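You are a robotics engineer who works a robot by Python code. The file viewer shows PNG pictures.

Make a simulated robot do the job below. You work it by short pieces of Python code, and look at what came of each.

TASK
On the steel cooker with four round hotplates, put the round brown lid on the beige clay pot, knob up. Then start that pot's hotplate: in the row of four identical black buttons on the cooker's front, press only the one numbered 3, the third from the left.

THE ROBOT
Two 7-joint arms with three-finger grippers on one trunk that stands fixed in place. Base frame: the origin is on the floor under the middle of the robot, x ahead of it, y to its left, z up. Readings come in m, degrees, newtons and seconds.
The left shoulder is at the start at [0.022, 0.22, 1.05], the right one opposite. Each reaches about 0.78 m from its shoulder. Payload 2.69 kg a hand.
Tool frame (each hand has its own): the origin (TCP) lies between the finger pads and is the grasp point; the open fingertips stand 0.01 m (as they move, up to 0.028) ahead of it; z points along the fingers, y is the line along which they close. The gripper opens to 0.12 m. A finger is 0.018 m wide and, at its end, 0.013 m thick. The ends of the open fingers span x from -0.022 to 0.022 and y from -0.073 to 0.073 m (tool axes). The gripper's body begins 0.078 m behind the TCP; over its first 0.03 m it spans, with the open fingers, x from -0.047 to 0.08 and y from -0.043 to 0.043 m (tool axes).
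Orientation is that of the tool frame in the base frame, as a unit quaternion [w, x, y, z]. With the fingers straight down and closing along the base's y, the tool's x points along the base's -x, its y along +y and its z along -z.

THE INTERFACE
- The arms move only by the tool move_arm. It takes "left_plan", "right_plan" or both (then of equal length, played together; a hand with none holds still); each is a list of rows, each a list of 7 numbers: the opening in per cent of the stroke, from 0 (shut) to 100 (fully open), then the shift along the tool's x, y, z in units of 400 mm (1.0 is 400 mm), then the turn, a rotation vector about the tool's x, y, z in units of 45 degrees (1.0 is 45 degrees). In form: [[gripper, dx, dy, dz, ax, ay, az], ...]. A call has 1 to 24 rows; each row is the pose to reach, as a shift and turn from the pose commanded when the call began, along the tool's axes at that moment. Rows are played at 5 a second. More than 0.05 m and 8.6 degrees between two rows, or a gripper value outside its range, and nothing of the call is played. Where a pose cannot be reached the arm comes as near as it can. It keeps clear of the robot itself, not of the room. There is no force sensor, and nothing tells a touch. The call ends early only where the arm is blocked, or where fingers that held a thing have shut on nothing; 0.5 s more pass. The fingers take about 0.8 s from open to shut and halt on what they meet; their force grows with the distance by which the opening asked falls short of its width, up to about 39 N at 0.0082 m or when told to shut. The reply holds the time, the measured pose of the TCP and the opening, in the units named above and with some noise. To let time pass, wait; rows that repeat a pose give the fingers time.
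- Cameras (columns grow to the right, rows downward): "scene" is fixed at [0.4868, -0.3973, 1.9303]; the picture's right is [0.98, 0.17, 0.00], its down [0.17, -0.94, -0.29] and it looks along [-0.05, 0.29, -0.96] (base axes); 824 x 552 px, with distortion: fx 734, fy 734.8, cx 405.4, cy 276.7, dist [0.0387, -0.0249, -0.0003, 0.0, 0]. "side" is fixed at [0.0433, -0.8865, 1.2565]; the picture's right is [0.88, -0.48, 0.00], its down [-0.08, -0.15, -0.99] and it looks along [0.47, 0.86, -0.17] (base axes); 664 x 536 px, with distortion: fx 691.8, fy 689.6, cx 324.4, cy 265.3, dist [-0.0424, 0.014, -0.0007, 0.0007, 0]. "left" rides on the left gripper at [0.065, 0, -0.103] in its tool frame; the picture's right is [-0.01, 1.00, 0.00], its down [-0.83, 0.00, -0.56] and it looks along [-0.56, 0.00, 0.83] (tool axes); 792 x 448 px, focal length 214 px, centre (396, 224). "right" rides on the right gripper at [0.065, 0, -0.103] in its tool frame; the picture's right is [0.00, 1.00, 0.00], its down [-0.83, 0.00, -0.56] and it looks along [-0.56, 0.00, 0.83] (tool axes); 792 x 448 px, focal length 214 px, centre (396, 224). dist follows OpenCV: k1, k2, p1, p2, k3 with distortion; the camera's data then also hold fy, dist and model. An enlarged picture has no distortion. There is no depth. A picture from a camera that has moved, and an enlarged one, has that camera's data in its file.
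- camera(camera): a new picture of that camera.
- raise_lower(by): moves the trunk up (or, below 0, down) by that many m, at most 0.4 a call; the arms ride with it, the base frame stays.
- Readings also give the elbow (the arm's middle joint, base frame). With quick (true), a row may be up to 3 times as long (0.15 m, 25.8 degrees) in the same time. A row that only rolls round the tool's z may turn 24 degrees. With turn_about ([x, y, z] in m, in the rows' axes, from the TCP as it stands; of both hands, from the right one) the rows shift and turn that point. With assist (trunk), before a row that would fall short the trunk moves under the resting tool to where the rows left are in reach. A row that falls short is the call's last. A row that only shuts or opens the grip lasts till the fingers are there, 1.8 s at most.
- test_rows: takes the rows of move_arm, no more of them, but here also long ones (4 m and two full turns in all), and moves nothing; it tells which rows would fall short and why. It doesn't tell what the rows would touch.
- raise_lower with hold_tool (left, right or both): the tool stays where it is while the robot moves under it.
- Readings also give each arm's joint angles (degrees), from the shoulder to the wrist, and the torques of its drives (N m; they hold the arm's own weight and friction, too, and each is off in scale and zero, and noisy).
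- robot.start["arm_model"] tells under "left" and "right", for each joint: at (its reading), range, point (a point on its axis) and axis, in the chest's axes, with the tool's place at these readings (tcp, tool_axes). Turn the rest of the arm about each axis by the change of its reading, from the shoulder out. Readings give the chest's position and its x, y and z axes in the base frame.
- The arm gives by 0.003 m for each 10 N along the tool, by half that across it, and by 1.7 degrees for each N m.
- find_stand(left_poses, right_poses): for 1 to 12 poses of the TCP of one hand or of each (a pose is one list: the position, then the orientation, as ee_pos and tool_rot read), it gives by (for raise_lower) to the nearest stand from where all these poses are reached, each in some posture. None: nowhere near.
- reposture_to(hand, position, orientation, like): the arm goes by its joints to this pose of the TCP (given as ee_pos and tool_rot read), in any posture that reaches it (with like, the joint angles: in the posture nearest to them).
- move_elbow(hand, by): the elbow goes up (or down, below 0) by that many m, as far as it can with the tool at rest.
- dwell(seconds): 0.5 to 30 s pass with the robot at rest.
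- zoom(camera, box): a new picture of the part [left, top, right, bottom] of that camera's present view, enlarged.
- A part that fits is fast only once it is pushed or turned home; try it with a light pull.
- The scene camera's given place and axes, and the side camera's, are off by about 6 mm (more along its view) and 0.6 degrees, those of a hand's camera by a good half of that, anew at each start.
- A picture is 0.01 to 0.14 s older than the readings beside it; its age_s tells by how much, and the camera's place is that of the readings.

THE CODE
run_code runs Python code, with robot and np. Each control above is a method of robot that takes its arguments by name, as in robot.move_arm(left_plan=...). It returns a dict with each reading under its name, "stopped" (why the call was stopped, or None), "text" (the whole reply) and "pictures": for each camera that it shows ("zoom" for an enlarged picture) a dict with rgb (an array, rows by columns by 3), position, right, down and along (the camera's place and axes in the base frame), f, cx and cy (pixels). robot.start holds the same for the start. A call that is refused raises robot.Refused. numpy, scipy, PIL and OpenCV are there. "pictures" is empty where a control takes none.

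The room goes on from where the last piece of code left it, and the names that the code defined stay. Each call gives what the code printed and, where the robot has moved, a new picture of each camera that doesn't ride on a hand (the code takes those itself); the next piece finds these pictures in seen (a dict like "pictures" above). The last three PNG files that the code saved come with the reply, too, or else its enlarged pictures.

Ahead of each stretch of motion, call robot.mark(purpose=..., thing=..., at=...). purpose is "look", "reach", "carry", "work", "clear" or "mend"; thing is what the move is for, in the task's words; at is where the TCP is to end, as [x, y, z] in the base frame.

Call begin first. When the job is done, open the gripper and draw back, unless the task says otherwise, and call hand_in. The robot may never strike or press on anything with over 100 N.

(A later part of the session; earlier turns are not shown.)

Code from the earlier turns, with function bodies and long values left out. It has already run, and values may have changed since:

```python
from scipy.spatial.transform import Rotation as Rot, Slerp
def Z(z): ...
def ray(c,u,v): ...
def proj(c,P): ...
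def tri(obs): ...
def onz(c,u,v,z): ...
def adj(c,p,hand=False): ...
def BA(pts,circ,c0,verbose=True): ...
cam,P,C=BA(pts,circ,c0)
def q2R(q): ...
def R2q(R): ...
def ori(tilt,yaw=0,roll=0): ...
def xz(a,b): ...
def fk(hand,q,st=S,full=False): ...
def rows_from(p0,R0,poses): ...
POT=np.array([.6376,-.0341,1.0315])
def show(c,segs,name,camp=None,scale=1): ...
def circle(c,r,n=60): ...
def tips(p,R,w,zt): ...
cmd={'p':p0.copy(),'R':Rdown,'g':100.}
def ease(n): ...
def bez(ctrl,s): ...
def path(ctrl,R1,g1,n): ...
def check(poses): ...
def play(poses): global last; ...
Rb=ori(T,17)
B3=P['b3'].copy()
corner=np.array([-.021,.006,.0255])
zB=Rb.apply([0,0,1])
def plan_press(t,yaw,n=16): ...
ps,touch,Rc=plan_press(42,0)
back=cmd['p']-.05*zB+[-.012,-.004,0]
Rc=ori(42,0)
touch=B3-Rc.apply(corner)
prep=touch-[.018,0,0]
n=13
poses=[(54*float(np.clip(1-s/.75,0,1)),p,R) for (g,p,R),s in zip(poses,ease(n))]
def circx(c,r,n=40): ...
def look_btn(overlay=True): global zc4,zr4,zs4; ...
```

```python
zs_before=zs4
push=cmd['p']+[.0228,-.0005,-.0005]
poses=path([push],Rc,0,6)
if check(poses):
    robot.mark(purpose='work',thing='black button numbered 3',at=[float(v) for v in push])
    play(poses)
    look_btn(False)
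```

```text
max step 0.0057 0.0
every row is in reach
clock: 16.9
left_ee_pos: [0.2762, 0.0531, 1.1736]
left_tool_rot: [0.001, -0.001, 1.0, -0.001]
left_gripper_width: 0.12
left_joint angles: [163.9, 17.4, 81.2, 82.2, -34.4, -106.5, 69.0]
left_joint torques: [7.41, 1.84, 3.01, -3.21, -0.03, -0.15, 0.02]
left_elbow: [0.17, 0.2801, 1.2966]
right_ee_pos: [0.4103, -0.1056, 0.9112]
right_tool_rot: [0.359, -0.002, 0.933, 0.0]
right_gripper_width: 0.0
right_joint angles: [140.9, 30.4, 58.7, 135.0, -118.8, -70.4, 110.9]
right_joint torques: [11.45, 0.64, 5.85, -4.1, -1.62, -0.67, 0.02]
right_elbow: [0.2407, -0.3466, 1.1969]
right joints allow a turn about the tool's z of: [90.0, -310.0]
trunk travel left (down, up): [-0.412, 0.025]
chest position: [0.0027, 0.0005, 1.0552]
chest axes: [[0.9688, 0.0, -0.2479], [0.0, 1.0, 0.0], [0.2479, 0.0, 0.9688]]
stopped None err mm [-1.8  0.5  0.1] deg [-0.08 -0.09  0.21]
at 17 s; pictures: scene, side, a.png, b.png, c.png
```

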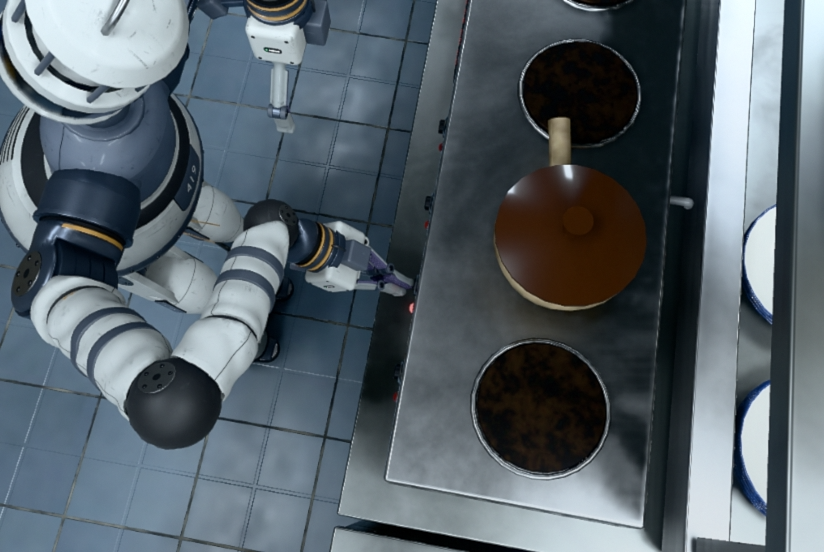

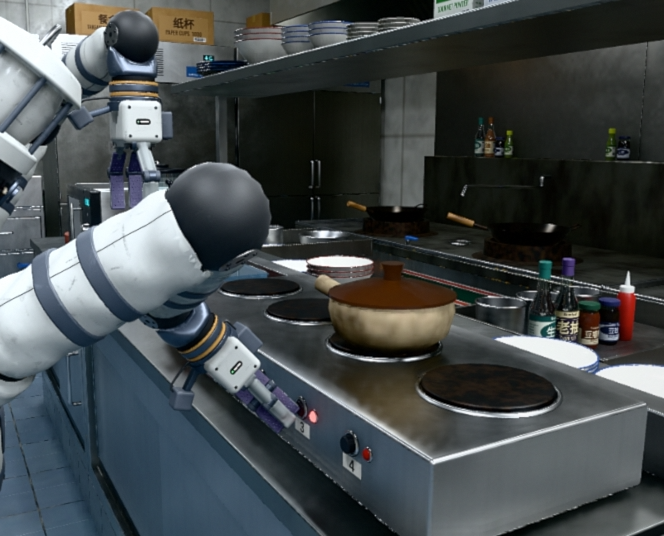

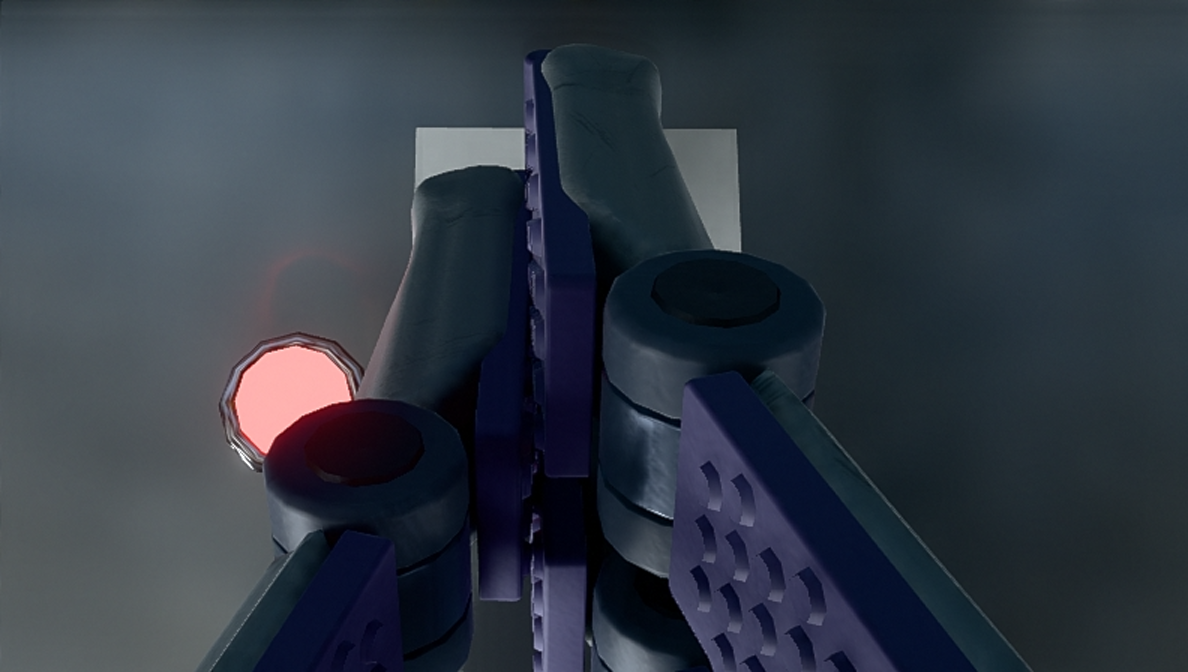

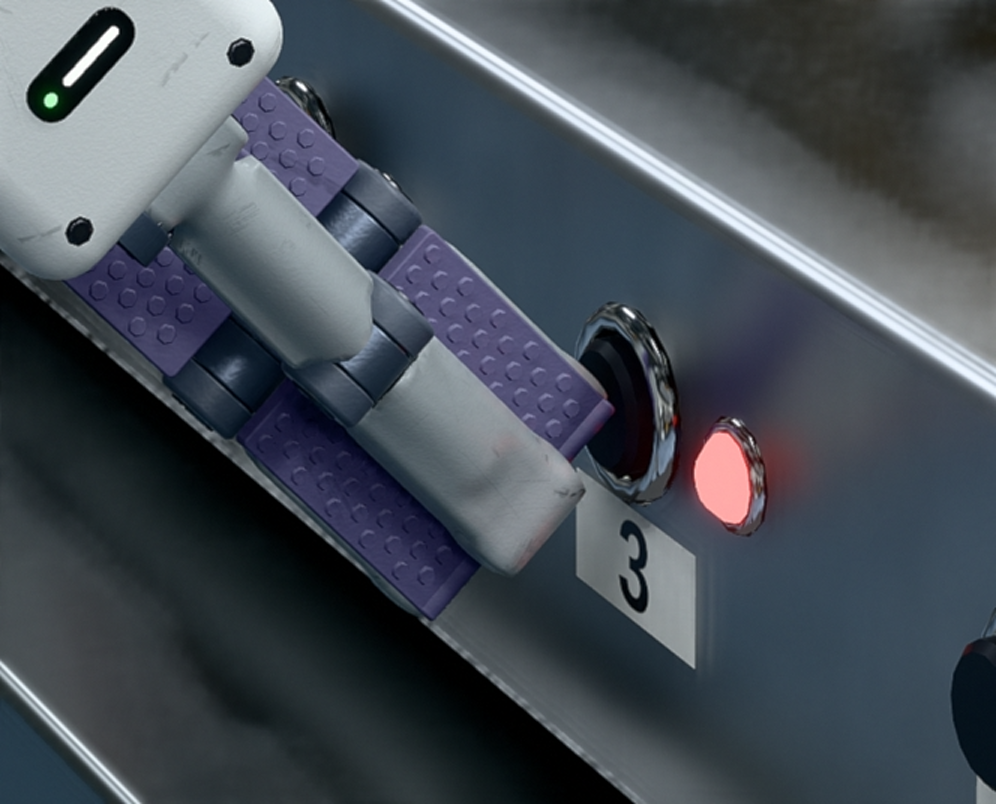

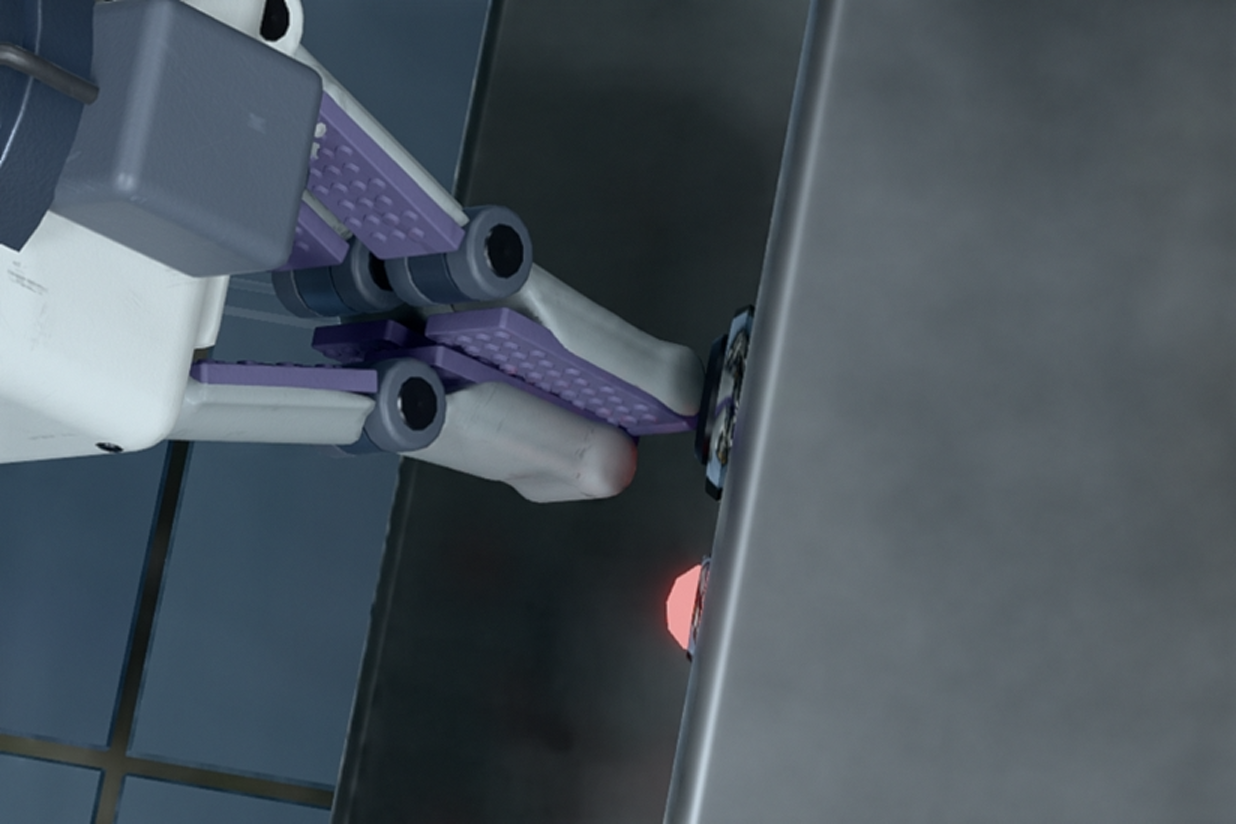

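```python
end=np.array([.335,-.125,.975]);n=9
poses=path([cmd['p']+[-.045,0,0],end],ori(22,0),100,n)
poses=[(100*float(np.clip((s-.25)/.6,0,1)),p,R) for (g,p,R),s in zip(poses,ease(n))]
if check(poses):
    robot.mark(purpose='clear',thing='black button numbered 3',at=[float(v) for v in end])
    play(poses)
    ov=[(circle(POT+[0,0,.0045],C['lid'][3]),(0,255,255)),(circle(POT+[0,0,.049],.0195),(0,255,255))]
    show(Z(robot.zoom(camera='side',box=[200,245,480,490])),[],'b.png',cam['side'],1.5)
    show(Z(robot.zoom(camera='scene',box=[360,100,680,420])),ov,'c.png',cam['scene'],1.5)
```

```text
max step 0.0188 3.5
every row is in reach
clock: 19.1
left_ee_pos: [0.2764, 0.0531, 1.174]
left_tool_rot: [0.001, -0.001, 1.0, -0.001]
left_gripper_width: 0.12
left_joint angles: [164.2, 17.3, 81.3, 82.1, -34.3, -106.7, 69.1]
left_joint torques: [7.35, 1.41, 2.94, -2.77, -0.11, -0.05, -0.01]
left_elbow: [0.1727, 0.2796, 1.2951]
right_ee_pos: [0.3335, -0.1242, 0.9754]
right_tool_rot: [0.192, 0.0, 0.981, 0.0]
right_gripper_width: 0.1202
right_joint angles: [152.3, 39.7, 70.7, 132.3, -76.9, -75.3, 87.6]
right_joint torques: [8.27, -0.6, 4.93, -3.87, -0.58, 0.08, 0.06]
right_elbow: [0.1929, -0.384, 1.2207]
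right joints allow a turn about the tool's z of: [90.0, -260.0]
trunk travel left (down, up): [-0.412, 0.025]
chest position: [0.003, -0.0004, 1.0529]
chest axes: [[0.9678, 0.0, -0.2517], [0.0, 1.0, 0.0], [0.2517, 0.0, 0.9678]]
stopped None err mm [-1.5  0.8  0.4] deg [ 0.   -0.15 -0.  ]
at 19 s; pictures: scene, side, b.png, c.png
```

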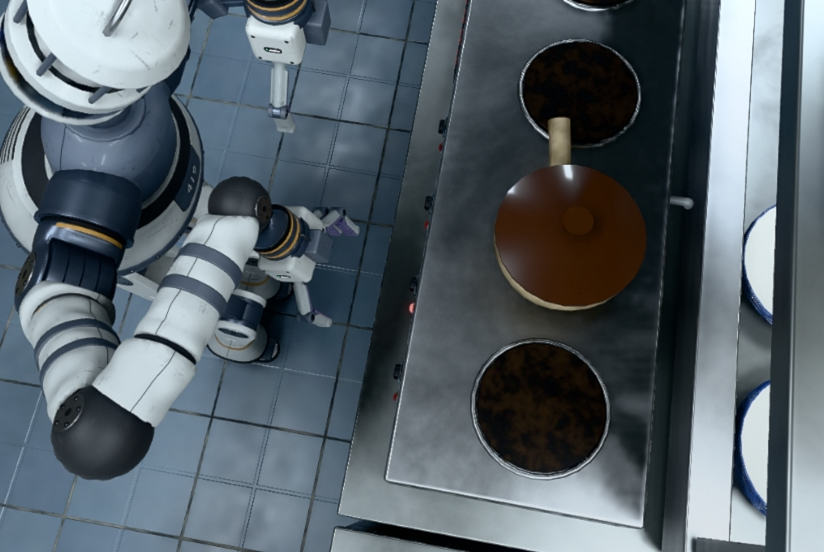

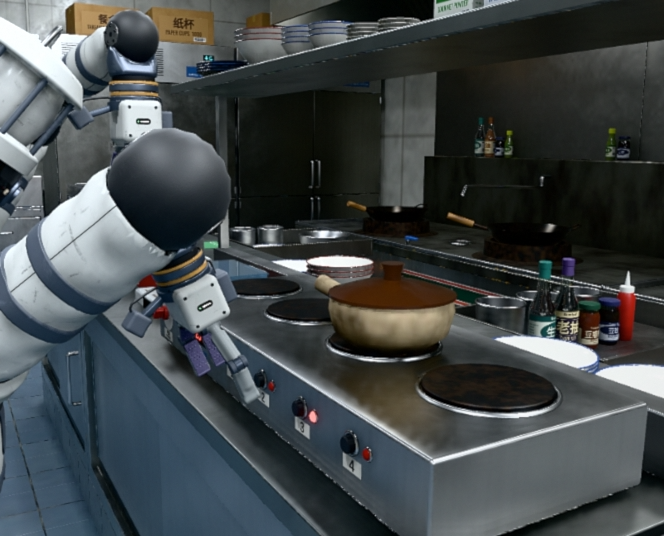

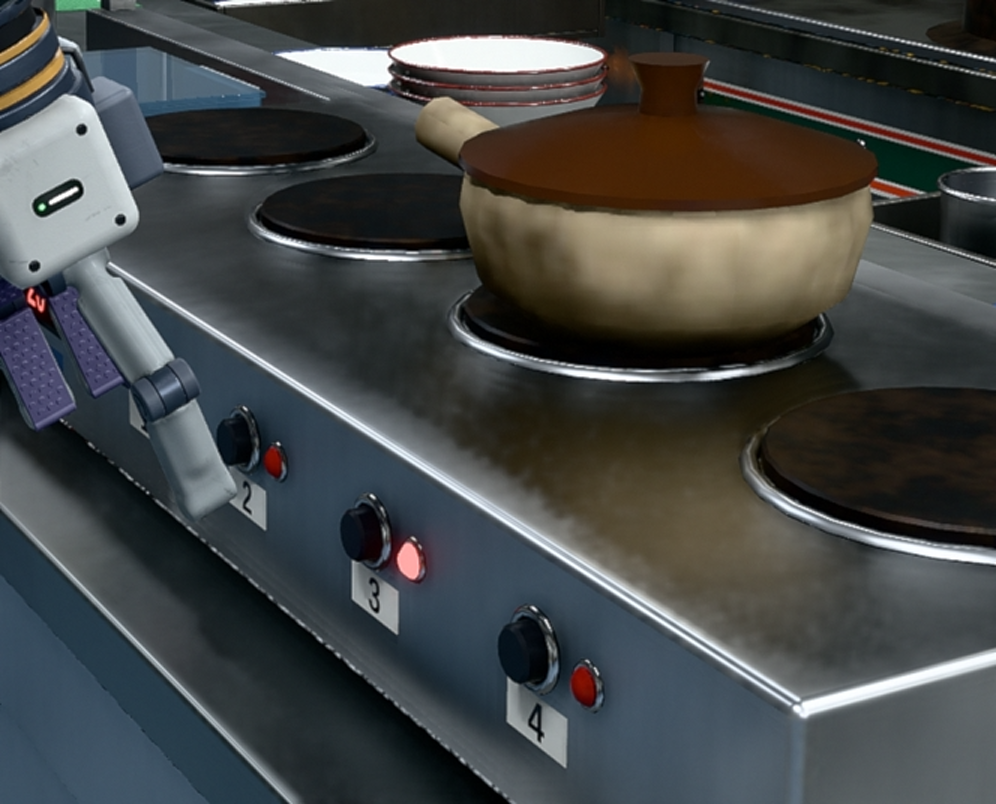

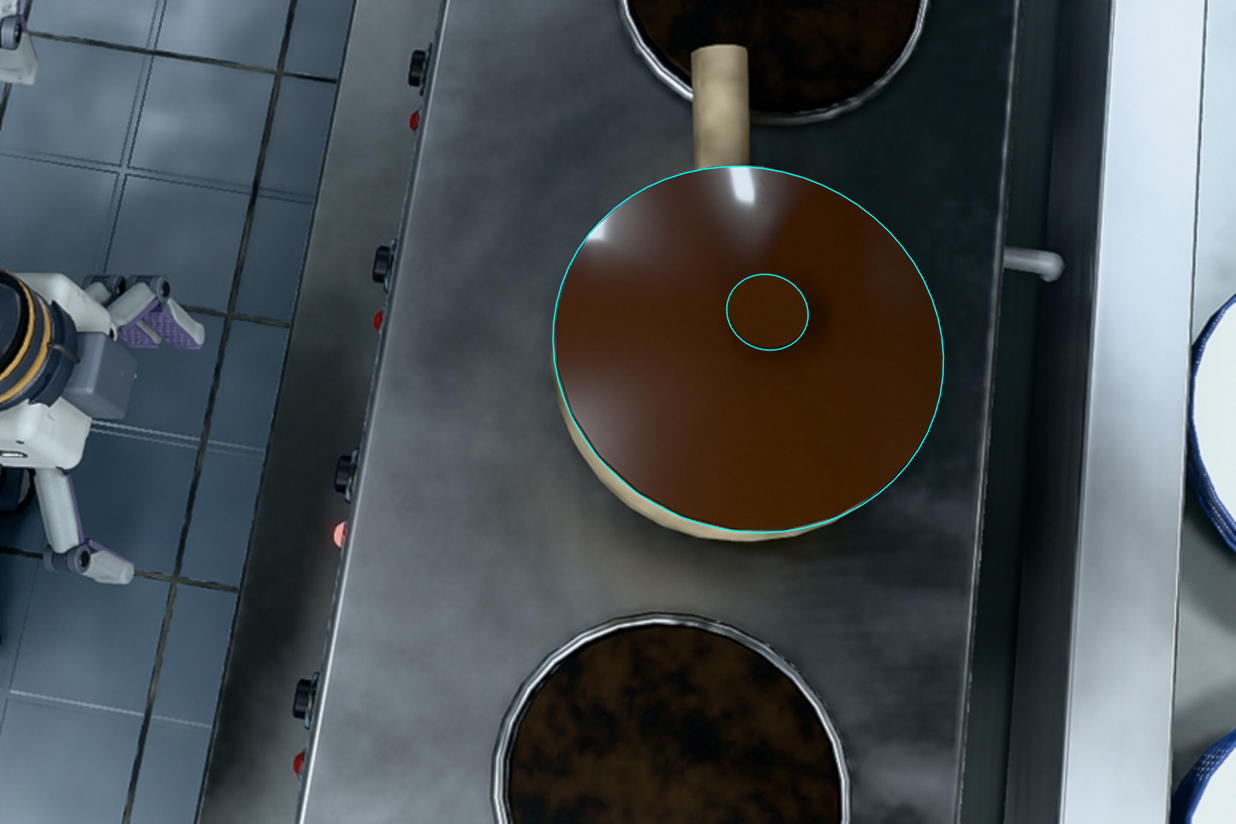

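Request:
hand_in()

```text
Handed in.
```

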